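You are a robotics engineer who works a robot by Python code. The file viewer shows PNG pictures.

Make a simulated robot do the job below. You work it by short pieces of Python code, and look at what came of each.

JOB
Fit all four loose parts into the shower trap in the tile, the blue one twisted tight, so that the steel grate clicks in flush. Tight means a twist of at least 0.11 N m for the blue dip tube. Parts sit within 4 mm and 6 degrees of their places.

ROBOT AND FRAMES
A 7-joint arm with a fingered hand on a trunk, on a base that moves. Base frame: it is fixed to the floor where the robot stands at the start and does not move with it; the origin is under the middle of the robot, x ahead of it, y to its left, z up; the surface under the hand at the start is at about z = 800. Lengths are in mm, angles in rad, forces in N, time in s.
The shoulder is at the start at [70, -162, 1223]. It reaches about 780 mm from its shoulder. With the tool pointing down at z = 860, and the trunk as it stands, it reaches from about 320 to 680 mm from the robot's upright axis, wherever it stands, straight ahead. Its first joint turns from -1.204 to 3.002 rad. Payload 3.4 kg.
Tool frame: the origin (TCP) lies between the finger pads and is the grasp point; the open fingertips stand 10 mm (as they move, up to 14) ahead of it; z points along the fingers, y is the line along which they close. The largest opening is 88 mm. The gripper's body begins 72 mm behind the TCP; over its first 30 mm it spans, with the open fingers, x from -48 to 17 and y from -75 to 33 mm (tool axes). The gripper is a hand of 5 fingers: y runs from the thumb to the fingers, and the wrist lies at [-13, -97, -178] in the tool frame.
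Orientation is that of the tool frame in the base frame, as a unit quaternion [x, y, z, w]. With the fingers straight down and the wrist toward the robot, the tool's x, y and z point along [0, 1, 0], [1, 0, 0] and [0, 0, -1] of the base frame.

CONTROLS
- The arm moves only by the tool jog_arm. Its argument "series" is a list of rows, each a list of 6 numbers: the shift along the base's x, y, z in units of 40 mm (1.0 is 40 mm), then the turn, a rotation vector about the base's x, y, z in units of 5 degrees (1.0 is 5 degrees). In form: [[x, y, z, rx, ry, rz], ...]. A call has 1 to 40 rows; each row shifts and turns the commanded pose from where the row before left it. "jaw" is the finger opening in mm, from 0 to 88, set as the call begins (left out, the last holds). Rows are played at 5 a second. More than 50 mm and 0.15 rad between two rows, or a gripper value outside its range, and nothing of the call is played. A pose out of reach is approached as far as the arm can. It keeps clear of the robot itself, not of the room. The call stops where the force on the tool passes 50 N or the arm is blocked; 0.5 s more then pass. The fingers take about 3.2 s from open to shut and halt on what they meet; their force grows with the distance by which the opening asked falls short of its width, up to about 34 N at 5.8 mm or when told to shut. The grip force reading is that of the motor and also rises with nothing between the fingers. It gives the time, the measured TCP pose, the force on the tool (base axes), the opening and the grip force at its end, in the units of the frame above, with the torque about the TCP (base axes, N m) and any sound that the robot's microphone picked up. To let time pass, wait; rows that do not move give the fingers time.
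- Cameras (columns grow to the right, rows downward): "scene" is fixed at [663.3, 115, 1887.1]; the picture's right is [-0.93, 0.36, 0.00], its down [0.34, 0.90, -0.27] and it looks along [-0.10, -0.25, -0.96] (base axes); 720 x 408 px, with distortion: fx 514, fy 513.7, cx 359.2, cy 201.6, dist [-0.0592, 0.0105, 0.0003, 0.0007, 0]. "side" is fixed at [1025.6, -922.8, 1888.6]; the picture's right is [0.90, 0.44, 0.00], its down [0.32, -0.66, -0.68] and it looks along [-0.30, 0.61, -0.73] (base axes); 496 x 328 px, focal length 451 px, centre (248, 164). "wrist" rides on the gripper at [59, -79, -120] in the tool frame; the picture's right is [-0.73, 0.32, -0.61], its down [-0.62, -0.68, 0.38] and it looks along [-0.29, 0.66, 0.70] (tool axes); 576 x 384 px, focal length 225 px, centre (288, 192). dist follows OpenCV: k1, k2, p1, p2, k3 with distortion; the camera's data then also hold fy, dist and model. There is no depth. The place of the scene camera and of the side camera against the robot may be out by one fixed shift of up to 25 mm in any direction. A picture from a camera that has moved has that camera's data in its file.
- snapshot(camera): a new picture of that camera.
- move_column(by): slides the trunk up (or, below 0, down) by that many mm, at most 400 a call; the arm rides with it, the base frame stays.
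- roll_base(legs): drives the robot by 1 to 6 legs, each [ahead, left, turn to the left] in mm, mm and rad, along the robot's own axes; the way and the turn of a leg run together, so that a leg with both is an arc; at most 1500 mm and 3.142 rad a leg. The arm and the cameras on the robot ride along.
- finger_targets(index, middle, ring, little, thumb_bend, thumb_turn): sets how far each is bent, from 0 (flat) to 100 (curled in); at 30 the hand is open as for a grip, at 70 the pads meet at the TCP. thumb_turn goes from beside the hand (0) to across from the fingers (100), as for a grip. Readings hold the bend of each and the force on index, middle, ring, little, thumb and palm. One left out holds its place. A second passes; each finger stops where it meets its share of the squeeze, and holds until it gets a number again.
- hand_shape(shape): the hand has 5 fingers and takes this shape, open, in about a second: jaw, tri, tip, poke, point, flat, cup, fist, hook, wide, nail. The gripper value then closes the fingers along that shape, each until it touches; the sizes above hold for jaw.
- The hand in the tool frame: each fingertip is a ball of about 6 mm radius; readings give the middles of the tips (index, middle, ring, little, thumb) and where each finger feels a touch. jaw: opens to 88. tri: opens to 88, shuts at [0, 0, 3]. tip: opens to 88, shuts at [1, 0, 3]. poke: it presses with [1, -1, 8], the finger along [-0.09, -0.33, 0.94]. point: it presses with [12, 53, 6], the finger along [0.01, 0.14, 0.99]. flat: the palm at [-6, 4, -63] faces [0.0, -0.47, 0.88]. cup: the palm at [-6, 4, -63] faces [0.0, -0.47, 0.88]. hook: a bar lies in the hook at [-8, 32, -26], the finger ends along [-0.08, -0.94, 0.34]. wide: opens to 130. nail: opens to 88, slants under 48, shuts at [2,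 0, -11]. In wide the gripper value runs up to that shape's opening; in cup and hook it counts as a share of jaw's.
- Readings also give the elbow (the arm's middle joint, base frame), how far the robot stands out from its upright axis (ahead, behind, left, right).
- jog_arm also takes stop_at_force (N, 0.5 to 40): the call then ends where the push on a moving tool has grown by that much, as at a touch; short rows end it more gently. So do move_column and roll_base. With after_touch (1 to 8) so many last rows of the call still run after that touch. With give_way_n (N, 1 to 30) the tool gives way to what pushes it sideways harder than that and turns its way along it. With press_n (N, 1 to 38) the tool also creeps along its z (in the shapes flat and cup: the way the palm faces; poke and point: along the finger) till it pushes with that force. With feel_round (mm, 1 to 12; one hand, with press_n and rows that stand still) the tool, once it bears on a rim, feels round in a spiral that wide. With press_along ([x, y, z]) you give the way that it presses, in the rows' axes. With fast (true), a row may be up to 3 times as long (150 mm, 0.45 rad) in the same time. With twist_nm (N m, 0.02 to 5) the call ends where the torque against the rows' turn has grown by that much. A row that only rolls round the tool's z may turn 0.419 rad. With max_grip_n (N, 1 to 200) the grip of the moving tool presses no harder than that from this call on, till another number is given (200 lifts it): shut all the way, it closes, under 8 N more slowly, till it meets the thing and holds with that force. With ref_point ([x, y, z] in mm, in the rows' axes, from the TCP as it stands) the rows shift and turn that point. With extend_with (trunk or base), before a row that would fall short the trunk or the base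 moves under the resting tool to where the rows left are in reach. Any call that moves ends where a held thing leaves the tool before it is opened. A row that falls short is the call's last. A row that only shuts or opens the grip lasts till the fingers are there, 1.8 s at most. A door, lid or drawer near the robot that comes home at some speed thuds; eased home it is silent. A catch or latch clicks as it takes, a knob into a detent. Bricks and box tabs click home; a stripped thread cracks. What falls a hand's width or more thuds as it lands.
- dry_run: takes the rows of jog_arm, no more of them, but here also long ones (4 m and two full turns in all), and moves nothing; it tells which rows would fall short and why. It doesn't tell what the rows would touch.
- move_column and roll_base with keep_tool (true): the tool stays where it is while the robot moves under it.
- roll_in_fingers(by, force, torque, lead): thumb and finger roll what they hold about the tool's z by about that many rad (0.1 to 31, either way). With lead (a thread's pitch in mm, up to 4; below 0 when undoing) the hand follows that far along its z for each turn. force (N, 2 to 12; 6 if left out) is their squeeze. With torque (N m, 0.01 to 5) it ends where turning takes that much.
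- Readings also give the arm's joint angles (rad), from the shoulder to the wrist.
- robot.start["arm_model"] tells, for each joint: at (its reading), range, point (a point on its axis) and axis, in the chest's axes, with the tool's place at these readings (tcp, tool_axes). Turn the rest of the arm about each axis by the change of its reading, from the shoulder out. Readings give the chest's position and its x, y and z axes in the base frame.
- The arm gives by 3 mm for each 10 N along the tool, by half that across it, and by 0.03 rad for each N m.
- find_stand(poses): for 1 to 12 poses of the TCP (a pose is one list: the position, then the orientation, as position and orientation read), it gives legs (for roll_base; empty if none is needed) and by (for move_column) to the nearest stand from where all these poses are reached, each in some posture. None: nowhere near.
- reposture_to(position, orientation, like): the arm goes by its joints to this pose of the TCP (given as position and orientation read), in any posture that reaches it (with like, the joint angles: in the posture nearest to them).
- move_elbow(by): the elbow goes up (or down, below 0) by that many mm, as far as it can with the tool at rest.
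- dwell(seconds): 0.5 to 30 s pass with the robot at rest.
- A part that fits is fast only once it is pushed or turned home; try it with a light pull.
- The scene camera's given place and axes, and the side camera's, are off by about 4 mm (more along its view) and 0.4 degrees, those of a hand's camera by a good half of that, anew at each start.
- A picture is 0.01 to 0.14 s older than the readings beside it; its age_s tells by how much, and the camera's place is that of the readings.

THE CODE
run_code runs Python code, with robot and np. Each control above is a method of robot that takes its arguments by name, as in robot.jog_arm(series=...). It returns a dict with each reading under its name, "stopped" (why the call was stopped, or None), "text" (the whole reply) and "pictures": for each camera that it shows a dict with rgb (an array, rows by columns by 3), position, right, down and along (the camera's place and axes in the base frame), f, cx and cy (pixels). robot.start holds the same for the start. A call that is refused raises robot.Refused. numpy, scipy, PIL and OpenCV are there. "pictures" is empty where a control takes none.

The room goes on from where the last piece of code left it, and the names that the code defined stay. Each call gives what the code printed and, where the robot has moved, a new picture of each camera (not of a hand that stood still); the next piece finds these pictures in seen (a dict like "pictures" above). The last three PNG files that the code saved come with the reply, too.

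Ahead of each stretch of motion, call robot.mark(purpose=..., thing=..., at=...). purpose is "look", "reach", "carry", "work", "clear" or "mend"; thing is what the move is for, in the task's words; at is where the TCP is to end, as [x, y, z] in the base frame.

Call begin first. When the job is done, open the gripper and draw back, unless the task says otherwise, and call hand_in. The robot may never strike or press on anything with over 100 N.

Request:
begin()

```text
The code runs in /workdir/runs/start0.
t: 0.0
position: [547.9, -45.0, 1173.6]
orientation: [0.707, 0.707, 0.0, -0.001]
wrist_force: [0.3, 0.3, -0.7]
moment: [0.01, 0.01, -0.01]
finger_gap: 87.5
gripper_force: 0.1
shape: jaw
bend: [30.0, 30.0, 30.0, 30.0, 30.0, 97.0]
finger forces: [0.0, 0.1, 0.0, 0.0, 0.0, 0.1]
fingertips: [[4.4, 48.6, 2.0], [-8.9, 49.7, 2.8], [-23.2, 49.0, 0.1], [-36.5, 47.5, -16.1], [0.0, -50.4, 0.5]]
joint angles: [1.979, 0.518, -1.681, 1.737, -1.815, 1.384, -1.888]
elbow: [330.8, -286.1, 1332.7]
trunk travel left (down, up): [-709.0, 231.0]
robot x, y, heading: [-1.3, 0.6, 0.004]
stands out: [611.0, 261.0, 261.0, 354.0]
chest position: [0.8, -1.6, 1223.3]
chest axes: [[1.0, 0.0, -0.001], [0.0, 1.0, 0.0013], [0.001, -0.0013, 1.0]]
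at 0 s; pictures: scene, wrist, side
```

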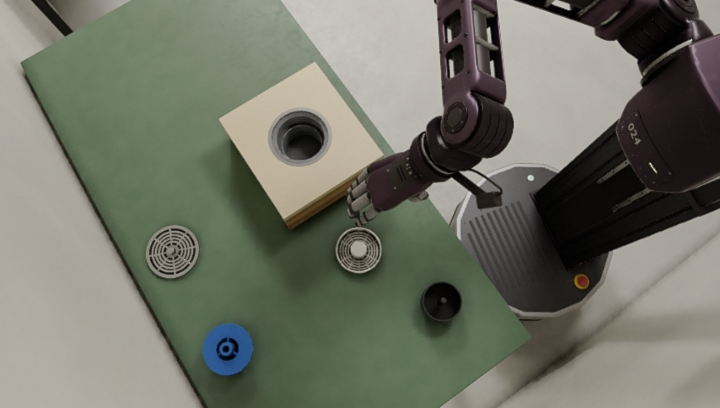

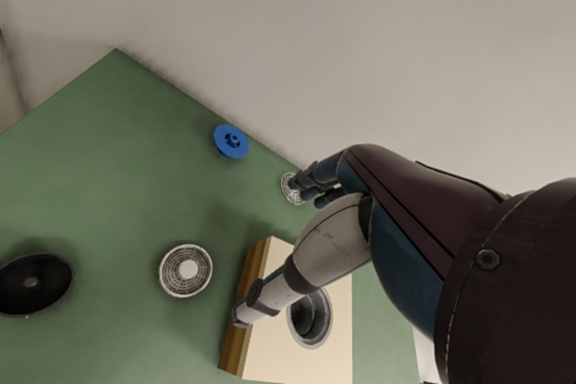

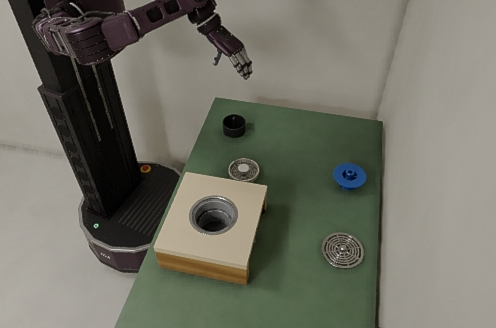

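```python
import numpy as np, cv2
from PIL import Image
S=robot.start
print(S.keys())
for k,v in S['pictures'].items():
    print(k,{a:(b if a!='rgb' else b.shape) for a,b in v.items()})
print(S['arm_model'])
def crop(p,box,sc,name):
    im=Image.fromarray(p['rgb']).crop(box)
    im=im.resize((im.width*sc,im.height*sc),Image.LANCZOS); im.save(name)
P0=S['pictures']
crop(P0['scene'],(130,50,490,400),4,'a.png')
crop(P0['side'],(140,95,390,300),5,'b.png')
crop(P0['wrist'],(0,100,380,384),4,'c.png')
```

```text
dict_keys(['stopped', 'text', 't', 'position', 'orientation', 'wrist_force', 'moment', 'finger_gap', 'gripper_force', 'shape', 'bend', 'finger forces', 'fingertips', 'joint angles', 'elbow', 'trunk travel left (down, up)', 'robot x, y, heading', 'stands out', 'chest position', 'chest axes', 'pictures', 'arm_model'])
scene {'position': array([ 663.3,  115. , 1887.1]), 'right': array([-0.9339,  0.3575,  0.    ]), 'down': array([ 0.3441,  0.899 , -0.271 ]), 'along': array([-0.0969, -0.2531, -0.9626]), 'f': 514.0, 'cx': 359.2, 'cy': 201.6, 'fy': 513.7, 'dist': array([-0.0592,  0.0105,  0.0003,  0.0007,  0.    ]), 'model': 'radial', 'age_s': 0.069, 'rgb': (408, 720, 3)}
wrist {'position': array([ 468.1,   13.7, 1295.1]), 'right': array([ 0.3247, -0.7263,  0.6059]), 'down': array([-0.6815, -0.6238, -0.3826]), 'along': array([ 0.6558, -0.2887, -0.6975]), 'f': 225.4, 'cx': 288.0, 'cy': 192.0, 'age_s': 0.07, 'rgb': (384, 576, 3)}
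side {'position': array([1025.6, -922.8, 1888.6]), 'right': array([0.8983, 0.4394, 0.    ]), 'down': array([ 0.322 , -0.6582, -0.6806]), 'along': array([-0.299 ,  0.6113, -0.7327]), 'f': 450.6, 'cx': 248.0, 'cy': 164.0, 'age_s': 0.093, 'rgb': (328, 496, 3)}
{'at': [1.97955, 0.51801, -1.68145, 1.73608, -1.81549, 1.3837, -1.88914], 'range': [[-1.15192, 2.96706], [-0.40143, 2.56563], [-2.56563, 2.56563], [0.03491, 2.51327], [-2.86234, 2.86234], [-1.41372, 1.41372], [-3.00197, 3.00197]], 'point': [[68.8, -93.5, 0.2], [68.8, -160.1, 0.3], [142.6, -205.9, 32.4], [329.1, -288.3, 110.1], [383.7, -220.2, 123.2], [447.2, -54.5, 129.5], [480.3, -54.6, 85.6]], 'axis': [[0.0, -1.0, 0.0013], [0.3984, -0.0012, -0.9172], [0.7969, -0.4947, 0.3468], [-0.3458, 0.0971, 0.9333], [0.3576, 0.9332, 0.0354], [-0.7579, 0.3121, -0.5728], [0.6026, -0.0012, -0.798]], 'slides': [False, False, False, False, False, False, False], 'tcp': [544.3, -42.2, -48.2], 'tool_axes': [[0.0, 1.0, -0.0016], [1.0, 0.0, 0.001], [0.001, -0.0016, -1.0]]}
at 0 s; pictures: a.png, b.png, c.png
```

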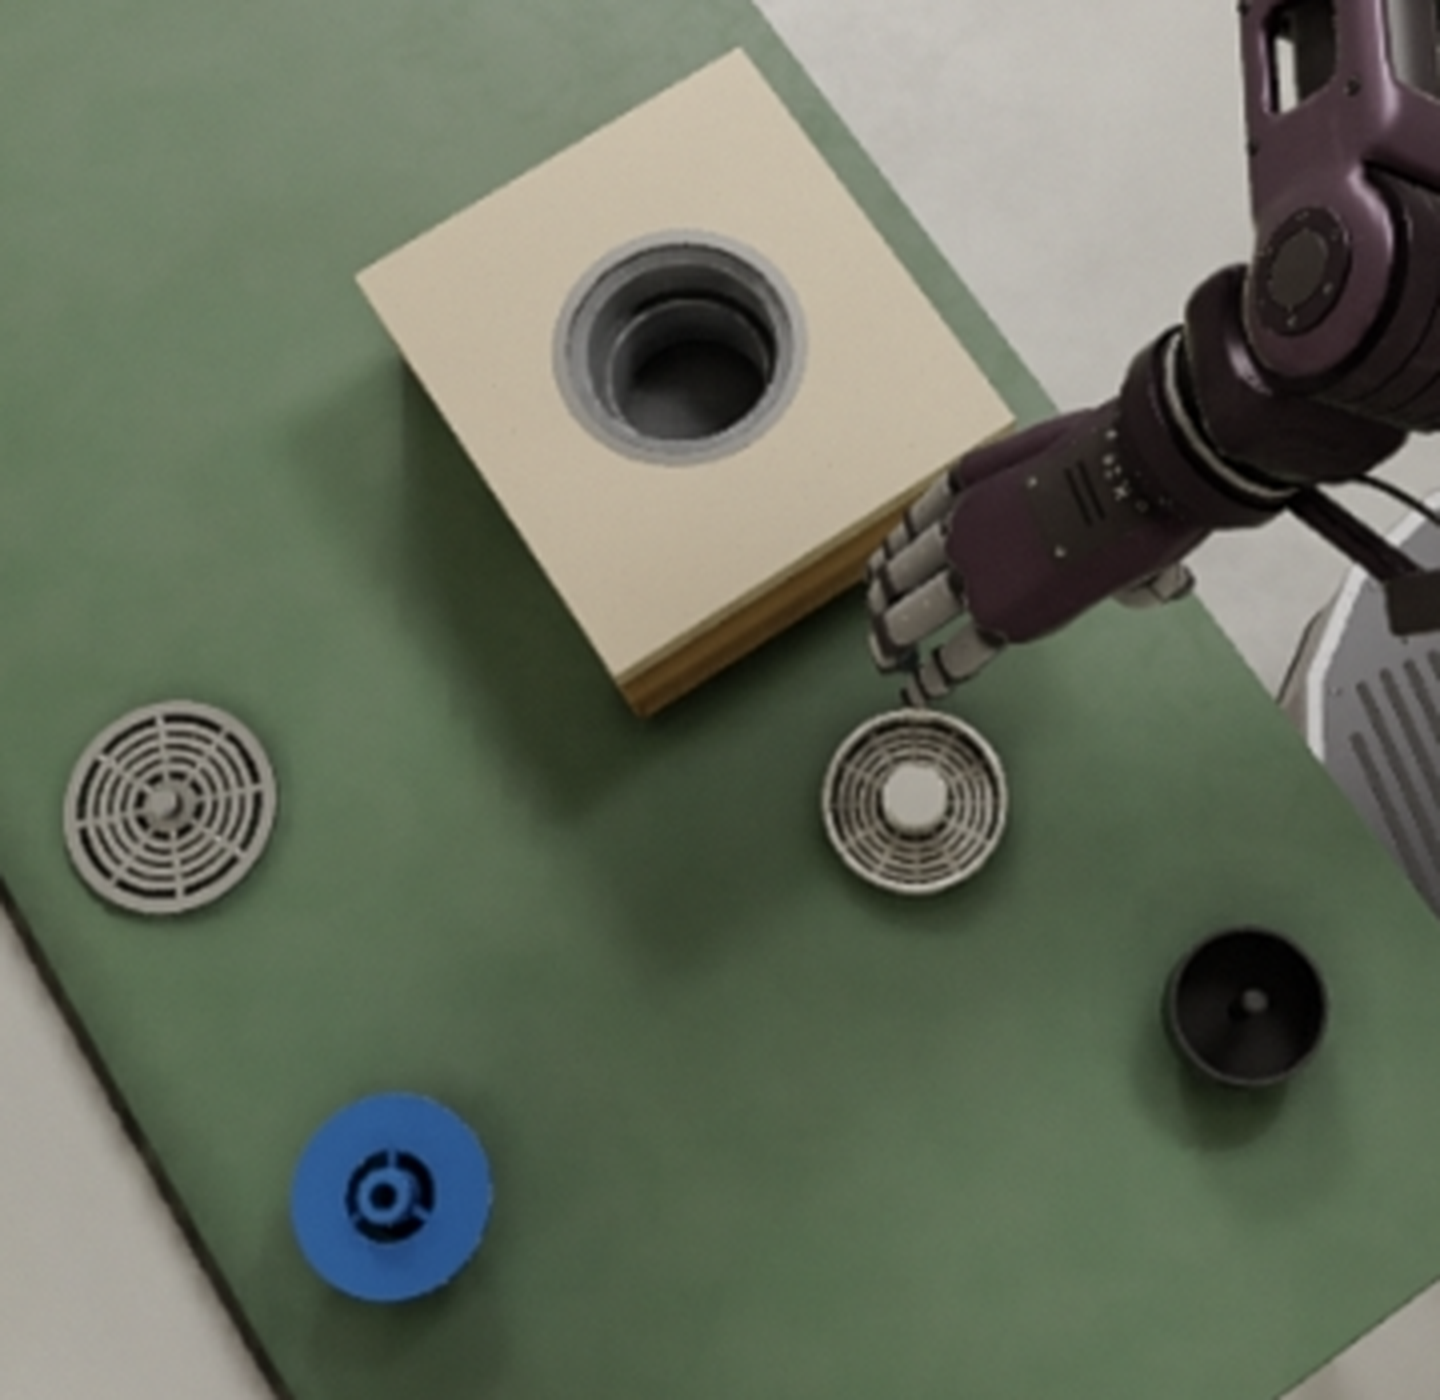

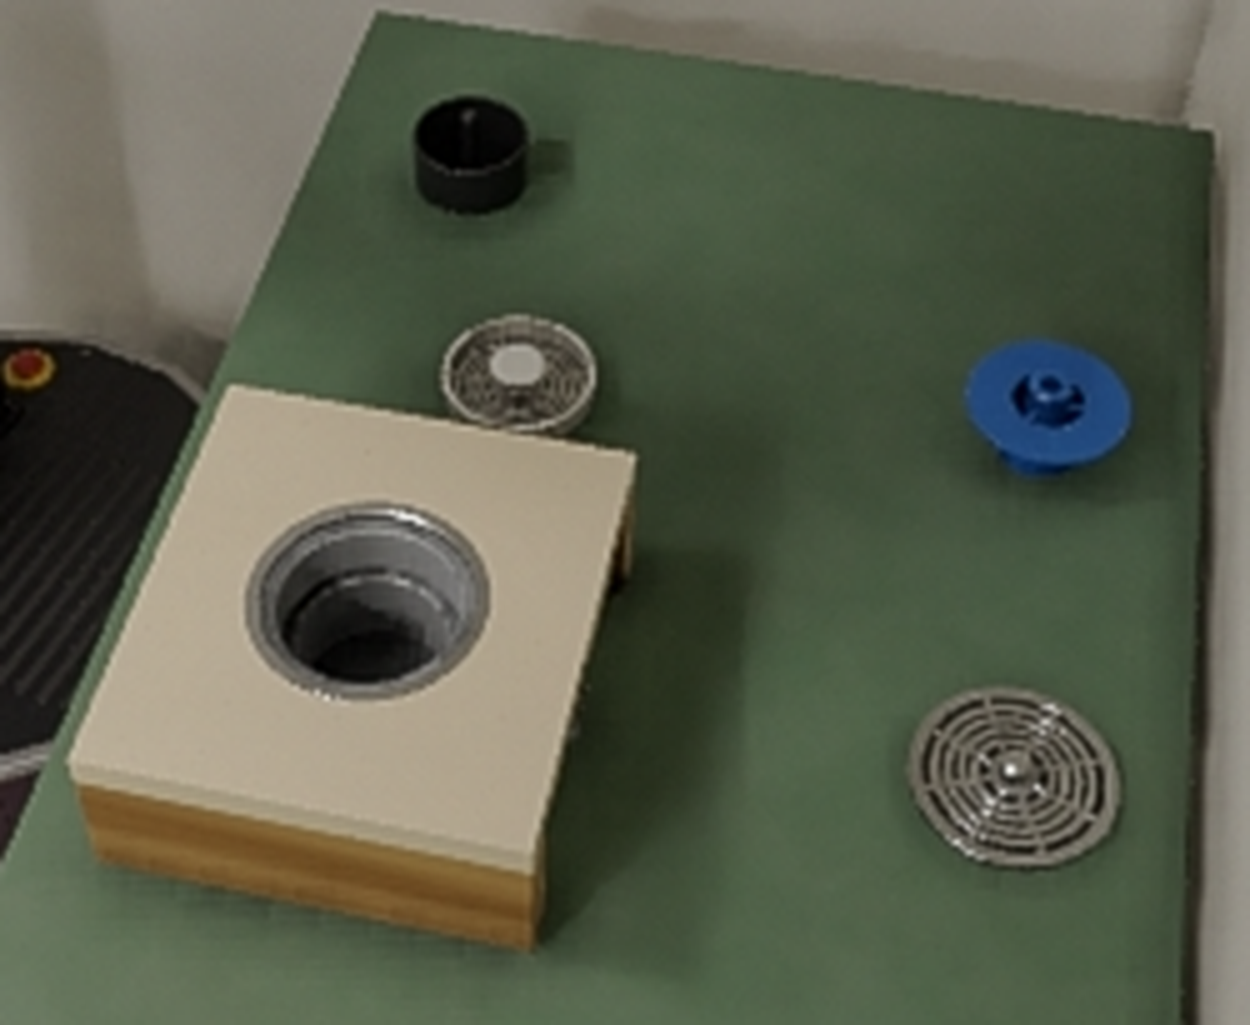

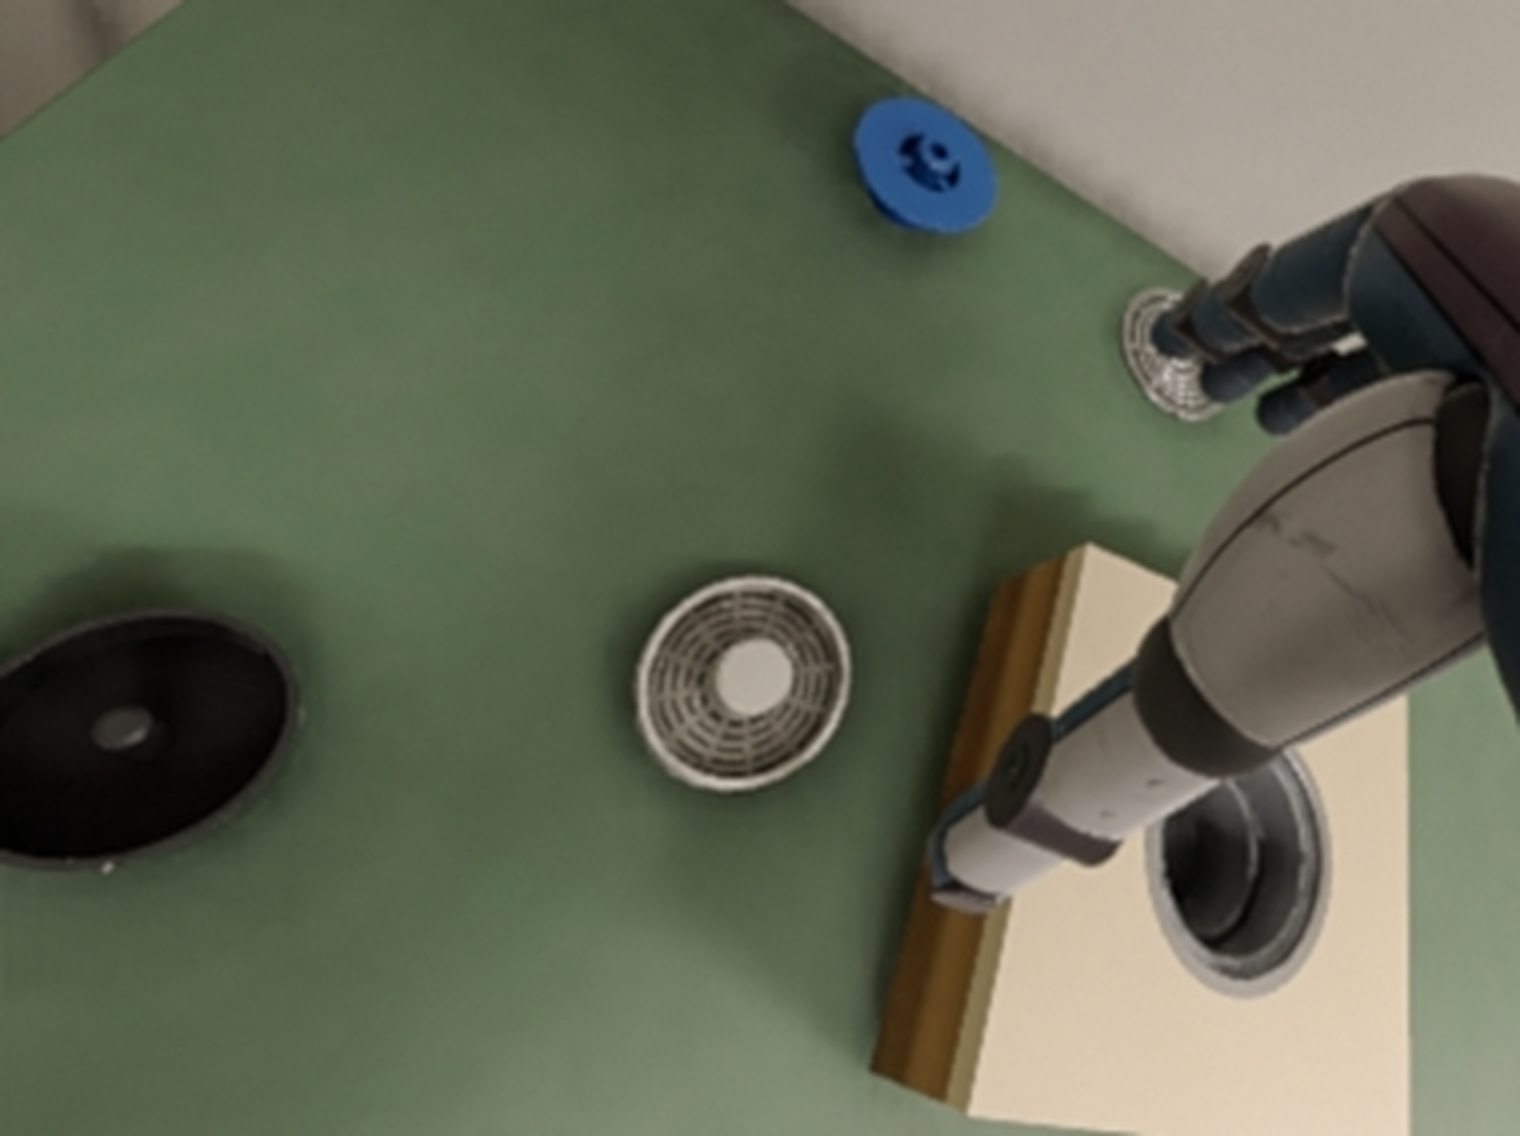

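```python
def avg(cam,n=8):
    ims=[]
    for i in range(n):
        r=robot.snapshot(camera=cam); p=r['pictures'][cam]; ims.append(p['rgb'].astype(float))
    q=dict(p); q['rgb']=np.clip(np.mean(ims,0),0,255).round().astype(np.uint8); q['f64']=np.mean(ims,0); q['sd']=np.std(ims,0).mean()
    return q
A0={c:avg(c) for c in ['scene','side','wrist']}
print([A0[c]['sd'] for c in A0])
def cr(p,cx,cy,h,sc,gamma=1.0):
    a=p.get('f64',p['rgb']).astype(np.float32)
    a=255*(a/255)**gamma
    M=np.array([[sc,0,-(cx-h)*sc],[0,sc,-(cy-h)*sc]],float)
    o=cv2.warpAffine(a,M,(int(2*h*sc),int(2*h*sc)),flags=cv2.INTER_CUBIC)
    return np.clip(o,0,255).astype(np.uint8)
def sv(a,n): Image.fromarray(a).save(n)
sc=A0['scene']; sd=A0['side']; w=A0['wrist']
sv(np.vstack([np.hstack([cr(sc,300,137,35,10,.6),cr(sc,441,302,35,10,.5)]),np.hstack([cr(sc,228,349,35,10,.7),cr(sc,358,250,35,10)])]),'a.png')
sv(np.vstack([np.hstack([cr(sd,214,215,28,12,.6),cr(sd,234,126,28,12,.5)]),np.hstack([cr(sd,350,177,28,12,.7),cr(sd,244,170,28,12)])]),'b.png')
sv(np.vstack([np.hstack([cr(w,310,315,40,9,.6),cr(w,40,285,40,9,.5)]),np.hstack([cr(w,231,141,40,9,.7),cr(w,186,270,40,9)])]),'c.png')
print(robot.snapshot(camera='side')['text'])
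```

```text
[np.float64(0.6905745513987961), np.float64(0.6899577230798198), np.float64(4.632734966927744)]
taken
at 0 s; pictures: a.png, b.png, c.png
```

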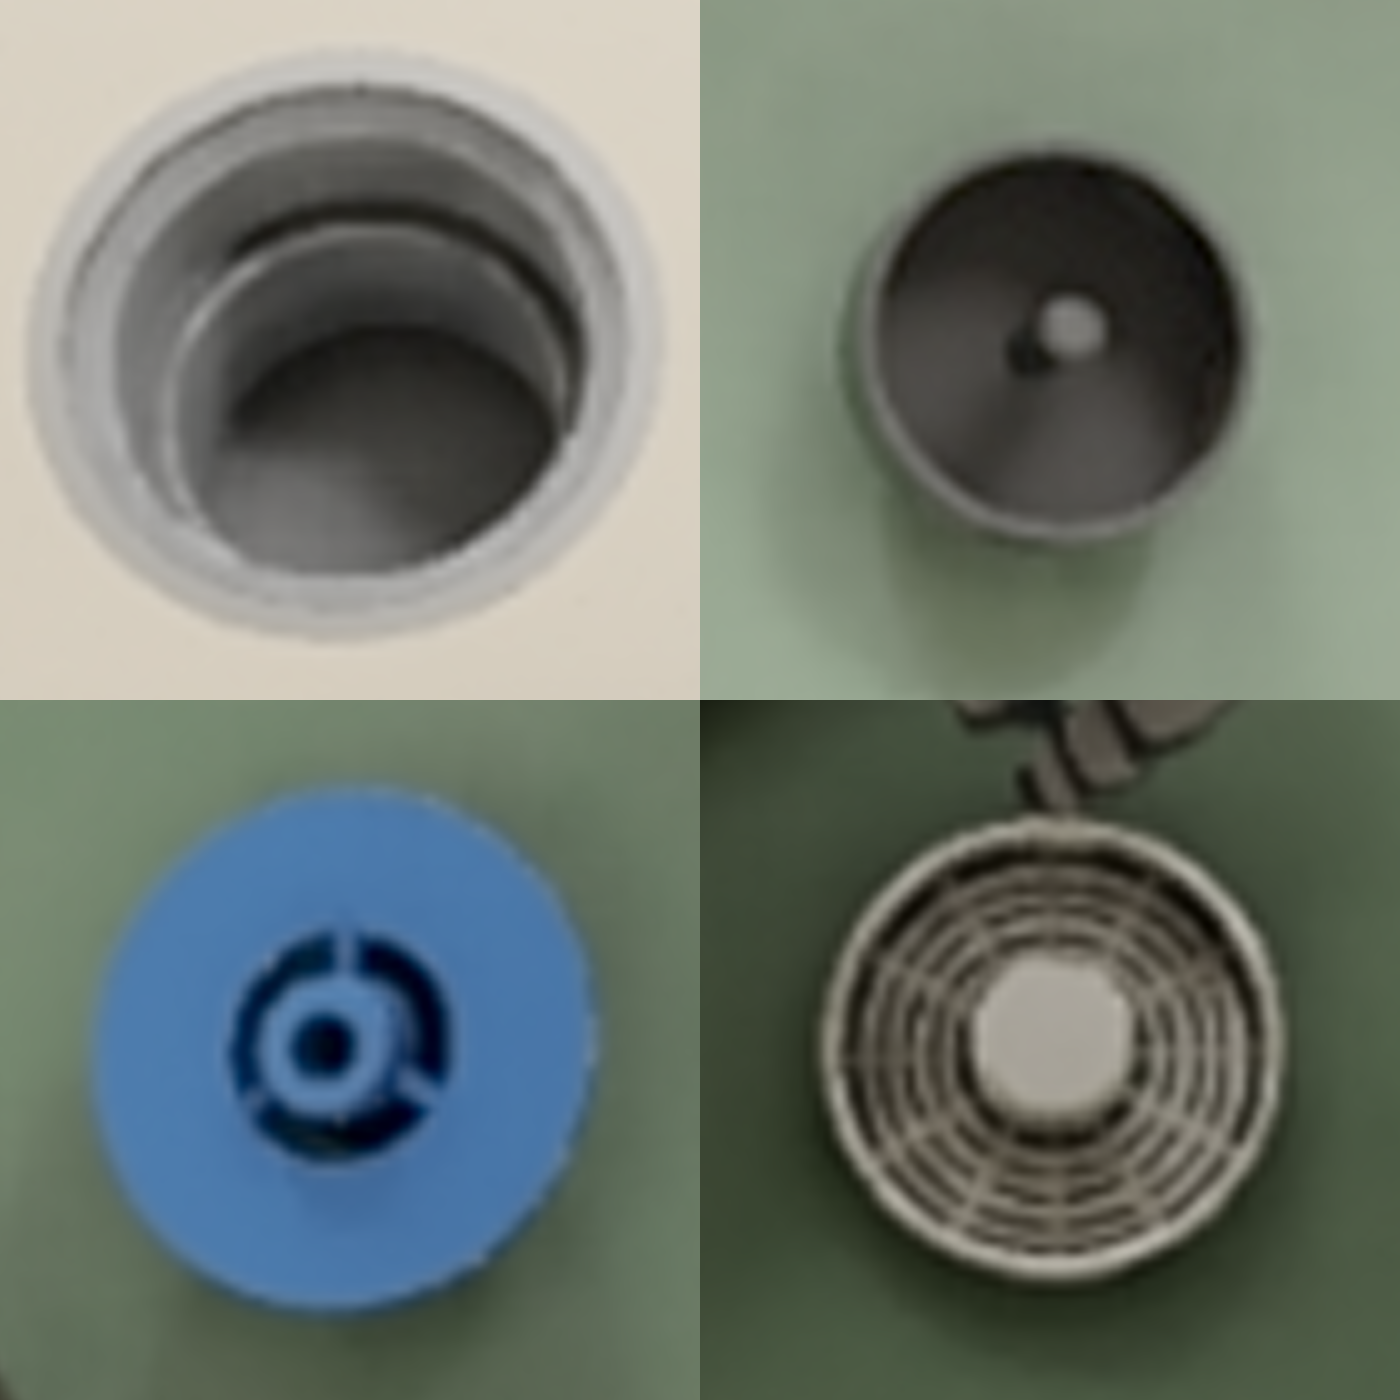

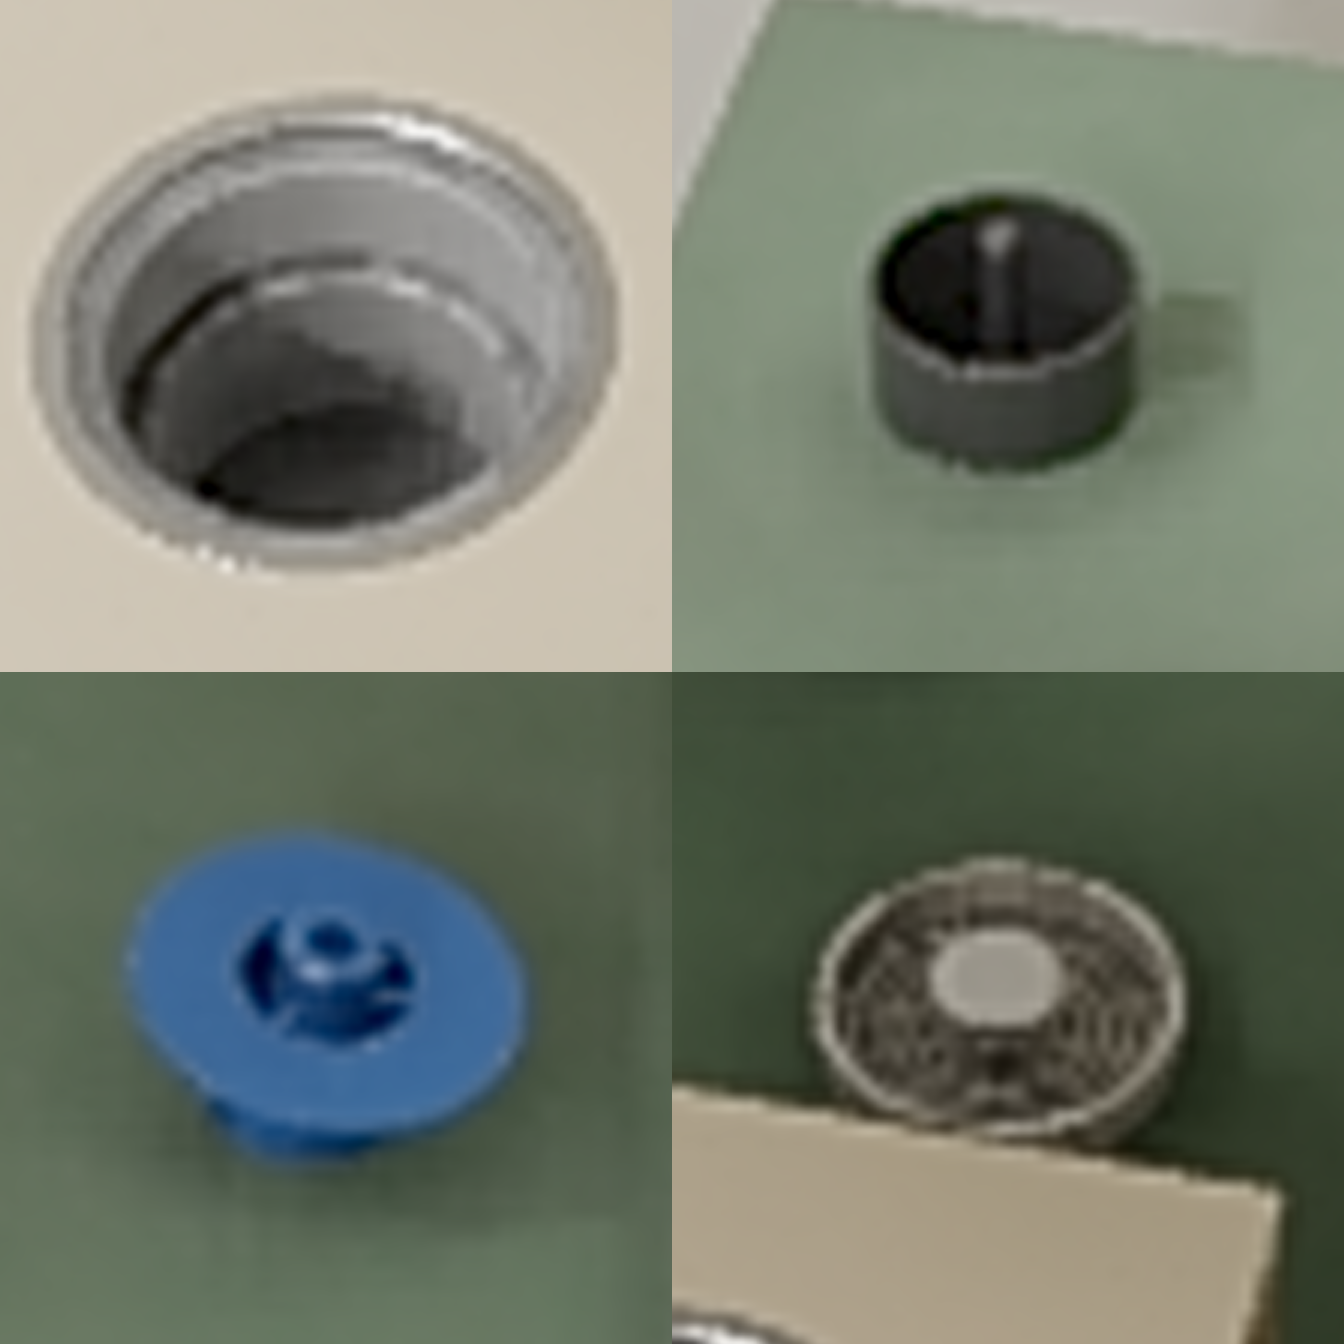

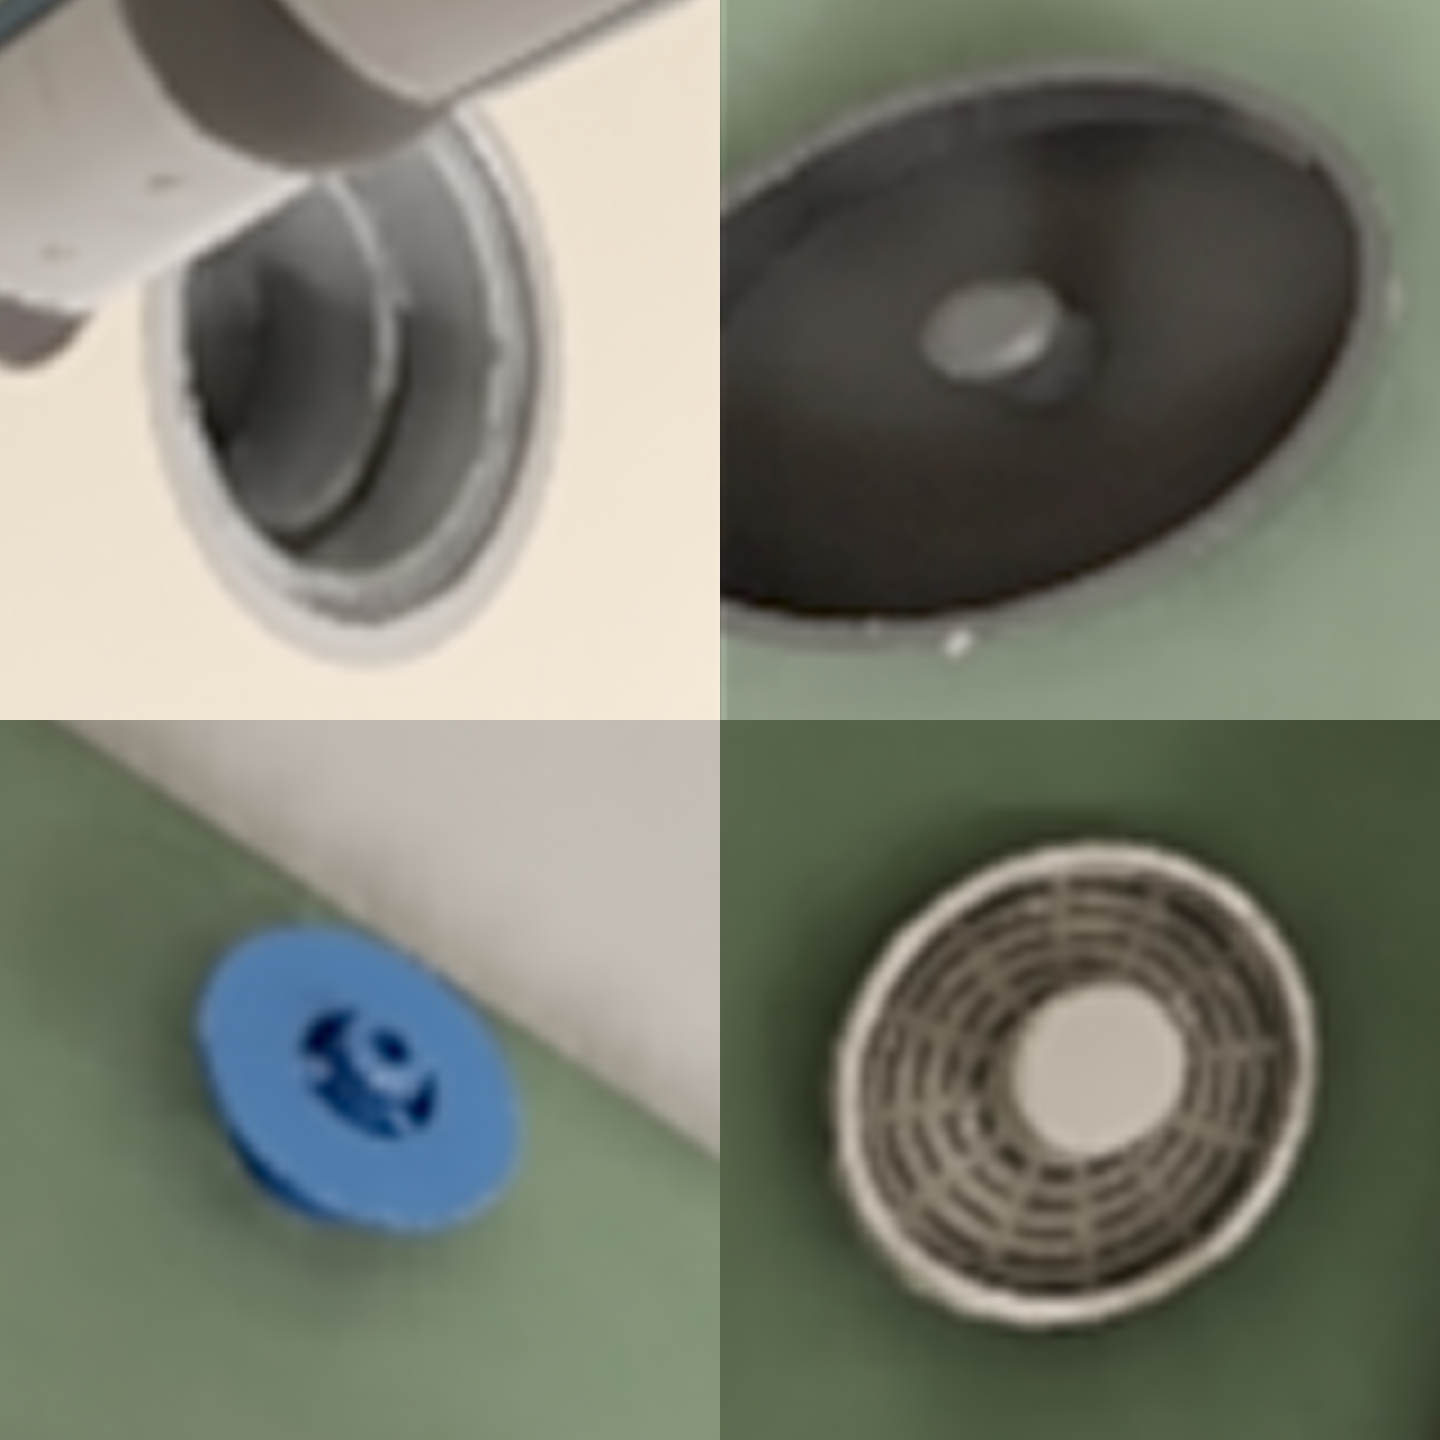

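```python
from scipy.optimize import least_squares
from scipy.spatial.transform import Rotation as Ro
np.set_printoptions(precision=2,suppress=True,linewidth=150)
def camR(p):
    R=np.array([p['right'],p['down'],p['along']],float); U,_,Vt=np.linalg.svd(R); return U@Vt
def proj(p,X):
    X=np.atleast_2d(np.array(X,float)); c=(X-p['position'])@camR(p).T
    x=c[:,0]/c[:,2]; y=c[:,1]/c[:,2]
    if 'dist' in p:
        k1,k2,p1,p2,k3=p['dist']; r2=x*x+y*y; g=1+k1*r2+k2*r2**2+k3*r2**3
        x,y=x*g+2*p1*x*y+p2*(r2+2*x*x), y*g+p1*(r2+2*y*y)+2*p2*x*y
    return np.stack([p['f']*x+p['cx']-.5,p.get('fy',p['f'])*y+p['cy']-.5],1)   # pixel index coords
def ray(p,u,v):
    x=(u+.5-p['cx'])/p['f']; y=(v+.5-p['cy'])/p.get('fy',p['f'])
    if 'dist' in p:
        x,y=cv2.undistortPoints(np.array([[[x,y]]],float),np.eye(3),np.array(p['dist'],float))[0,0]
    d=camR(p).T@np.array([x,y,1.]); return d/np.linalg.norm(d)
def onz(p,u,v,z):
    d=ray(p,u,v); return p['position']+d*(z-p['position'][2])/d[2]
def tri(obs):
    A=np.zeros((3,3));b=np.zeros(3)
    for p,u,v in obs:
        d=ray(p,u,v);M=np.eye(3)-np.outer(d,d);A+=M;b+=M@p['position']
    X=np.linalg.solve(A,b); return X,[np.round(proj(p,X)[0]-[u,v],1) for p,u,v in obs]
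s_=lambda X,Y:(130+X/4-.5,50+Y/4-.5); d_=lambda X,Y:(140+X/5-.5,95+Y/5-.5); w_=lambda X,Y:(X/4-.5,100+Y/4-.5)
pts={
 'post':dict(scene=(406+37.3,267+32.7),side=(206+(997-672)/12,98+235/12),wrist=(0+(990-720)/9,245+330/9)),
 'bluehub':dict(scene=(193+32.3,314+34.8),side=(322+326/12,149+(938-672)/12),wrist=(191+388/9,101+(1046-720)/9)),
 'strknob':dict(scene=(323+35.3,215+33.7),side=(216+(996-672)/12,142+(977-672)/12),wrist=(146+(1101-720)/9,230+(1068-720)/9)),
 'grknob':dict(scene=s_(162,803),side=d_(1013,764)),
 'tileFL':dict(scene=s_(617,681),side=d_(636,455),wrist=w_(1089,542)),
 'tileNL':dict(scene=s_(1016,419),side=d_(230,384),wrist=w_(969,1113)),
 'tileNR':dict(scene=s_(740,46),side=d_(70,763)),
 'tileFR':dict(scene=s_(355,277),side=d_(533,853)),
 'tabFL':dict(side=d_(1214,130),wrist=(115.5,47.5)),
 'tabNL':dict(side=d_(378,11),scene=(530,337.5)),
}
for k,o in pts.items():
    print(k,'all',tri([(A0[c],*o[c]) for c in o]))
    if len(o)==3: print('    fixed',tri([(A0[c],*o[c]) for c in ['scene','side']]))
```

```text
post all (array([474.45,  93.99, 872.19]), [array([ 1.9, -0.8]), array([0.2, 0.3]), array([ 2.3, -2.5])])
    fixed (array([476.63,  93.34, 874.31]), [array([ 0.9, -0.8]), array([0.7, 0.1])])
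bluehub all (array([901.58,  33.24, 865.74]), [array([2.7, 0.4]), array([-0.2,  1.2]), array([ 1.3, -1.6])])
    fixed (array([902.93,  30.96, 874.16]), [array([ 0.6, -0.4]), array([ 0.4, -0. ])])
strknob all (array([590.27, -64.7 , 832.19]), [array([2.3, 0.1]), array([0.1, 0.5]), array([ 1.8, -1.6])])
    fixed (array([593.1 , -66.46, 837.12]), [array([ 0.7, -0.6]), array([0.6, 0.1])])
grknob all (array([ 964.38, -205.26,  828.52]), [array([ 0.5, -0.4]), array([0.5, 0. ])])
tileFL all (array([ 712.18, -158.39,  906.16]), [array([2. , 0.1]), array([-0.1,  0.7]), array([ 1. , -1.4])])
    fixed (array([ 714.19, -159.16,  910.92]), [array([ 0.6, -0.5]), array([0.5, 0.1])])
tileNL all (array([ 478.92, -213.58,  908.19]), [array([2.1, 0.8]), array([0.5, 0.6]), array([ 2.4, -0.4])])
    fixed (array([ 481.39, -215.87,  913.34]), [array([ 0.7, -0.7]), array([0.7, 0.2])])
tileNR all (array([ 540.57, -469.43,  909.49]), [array([ 0.4, -0.4]), array([0.5, 0.1])])
tileFR all (array([ 773.49, -413.06,  910.47]), [array([ 0.4, -0.3]), array([0.4, 0.1])])
tabFL all (array([925.26, 375.87, 804.97]), [array([-1. ,  1.3]), array([-0.7, -2.9])])
tabNL all (array([330.95, 226.07, 817.04]), [array([0.7, 0.2]), array([ 1. , -0.9])])
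at 0 s; pictures: none, as the robot has not moved
```

```python
def quat(yaw):  # tool down, yaw in deg about base z from the standard pose
    R0=np.array([[0,1,0],[1,0,0],[0,0,-1.]]).T
    return (Ro.from_euler('z',yaw,degrees=True)*Ro.from_matrix(R0)).as_quat()
def pose(p,yaw): return [float(a) for a in list(p)+list(quat(yaw))]
cup=[474,94,855];trap=[625,-313,865];blue=[900,33,858];stra=[590,-65,825];grate=[962,-205,815]
for name,ps in {'cup+trap':[pose(cup,0),pose(trap,0),pose([625,-313,1000],0)],
  'blue+trap':[pose(blue,10),pose(trap,20),pose(trap,-40)],
  'rest':[pose(blue,10),pose(trap,20),pose(trap,-40),pose(stra,10),pose(grate,0)],
  'all':[pose(cup,45),pose(blue,10),pose(trap,20),pose(trap,-40),pose(stra,10),pose(grate,0)]}.items():
    r=robot.find_stand(poses=ps); print(name,r['text'])
crop(A0['scene'],(420,0,720,408),3,'a.png'); crop(A0['side'],(0,0,270,328),4,'b.png'); crop(A0['scene'],(0,0,300,200),4,'c.png')
```

```text
cup+trap legs: [[75.0, 0.0, 0.0]]
by: 0.0
blue+trap legs: [[225.0, -75.0, 0.0], [0.0, 0.0, 1.047]]
by: 0.0
rest legs: [[375.0, -150.0, 0.0], [0.0, 0.0, 0.524]]
by: 100.0
all legs: [[375.0, -150.0, 0.0], [0.0, 0.0, 0.524]]
by: 100.0
at 0 s; pictures: scene, wrist, side, a.png, b.png, c.png
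```

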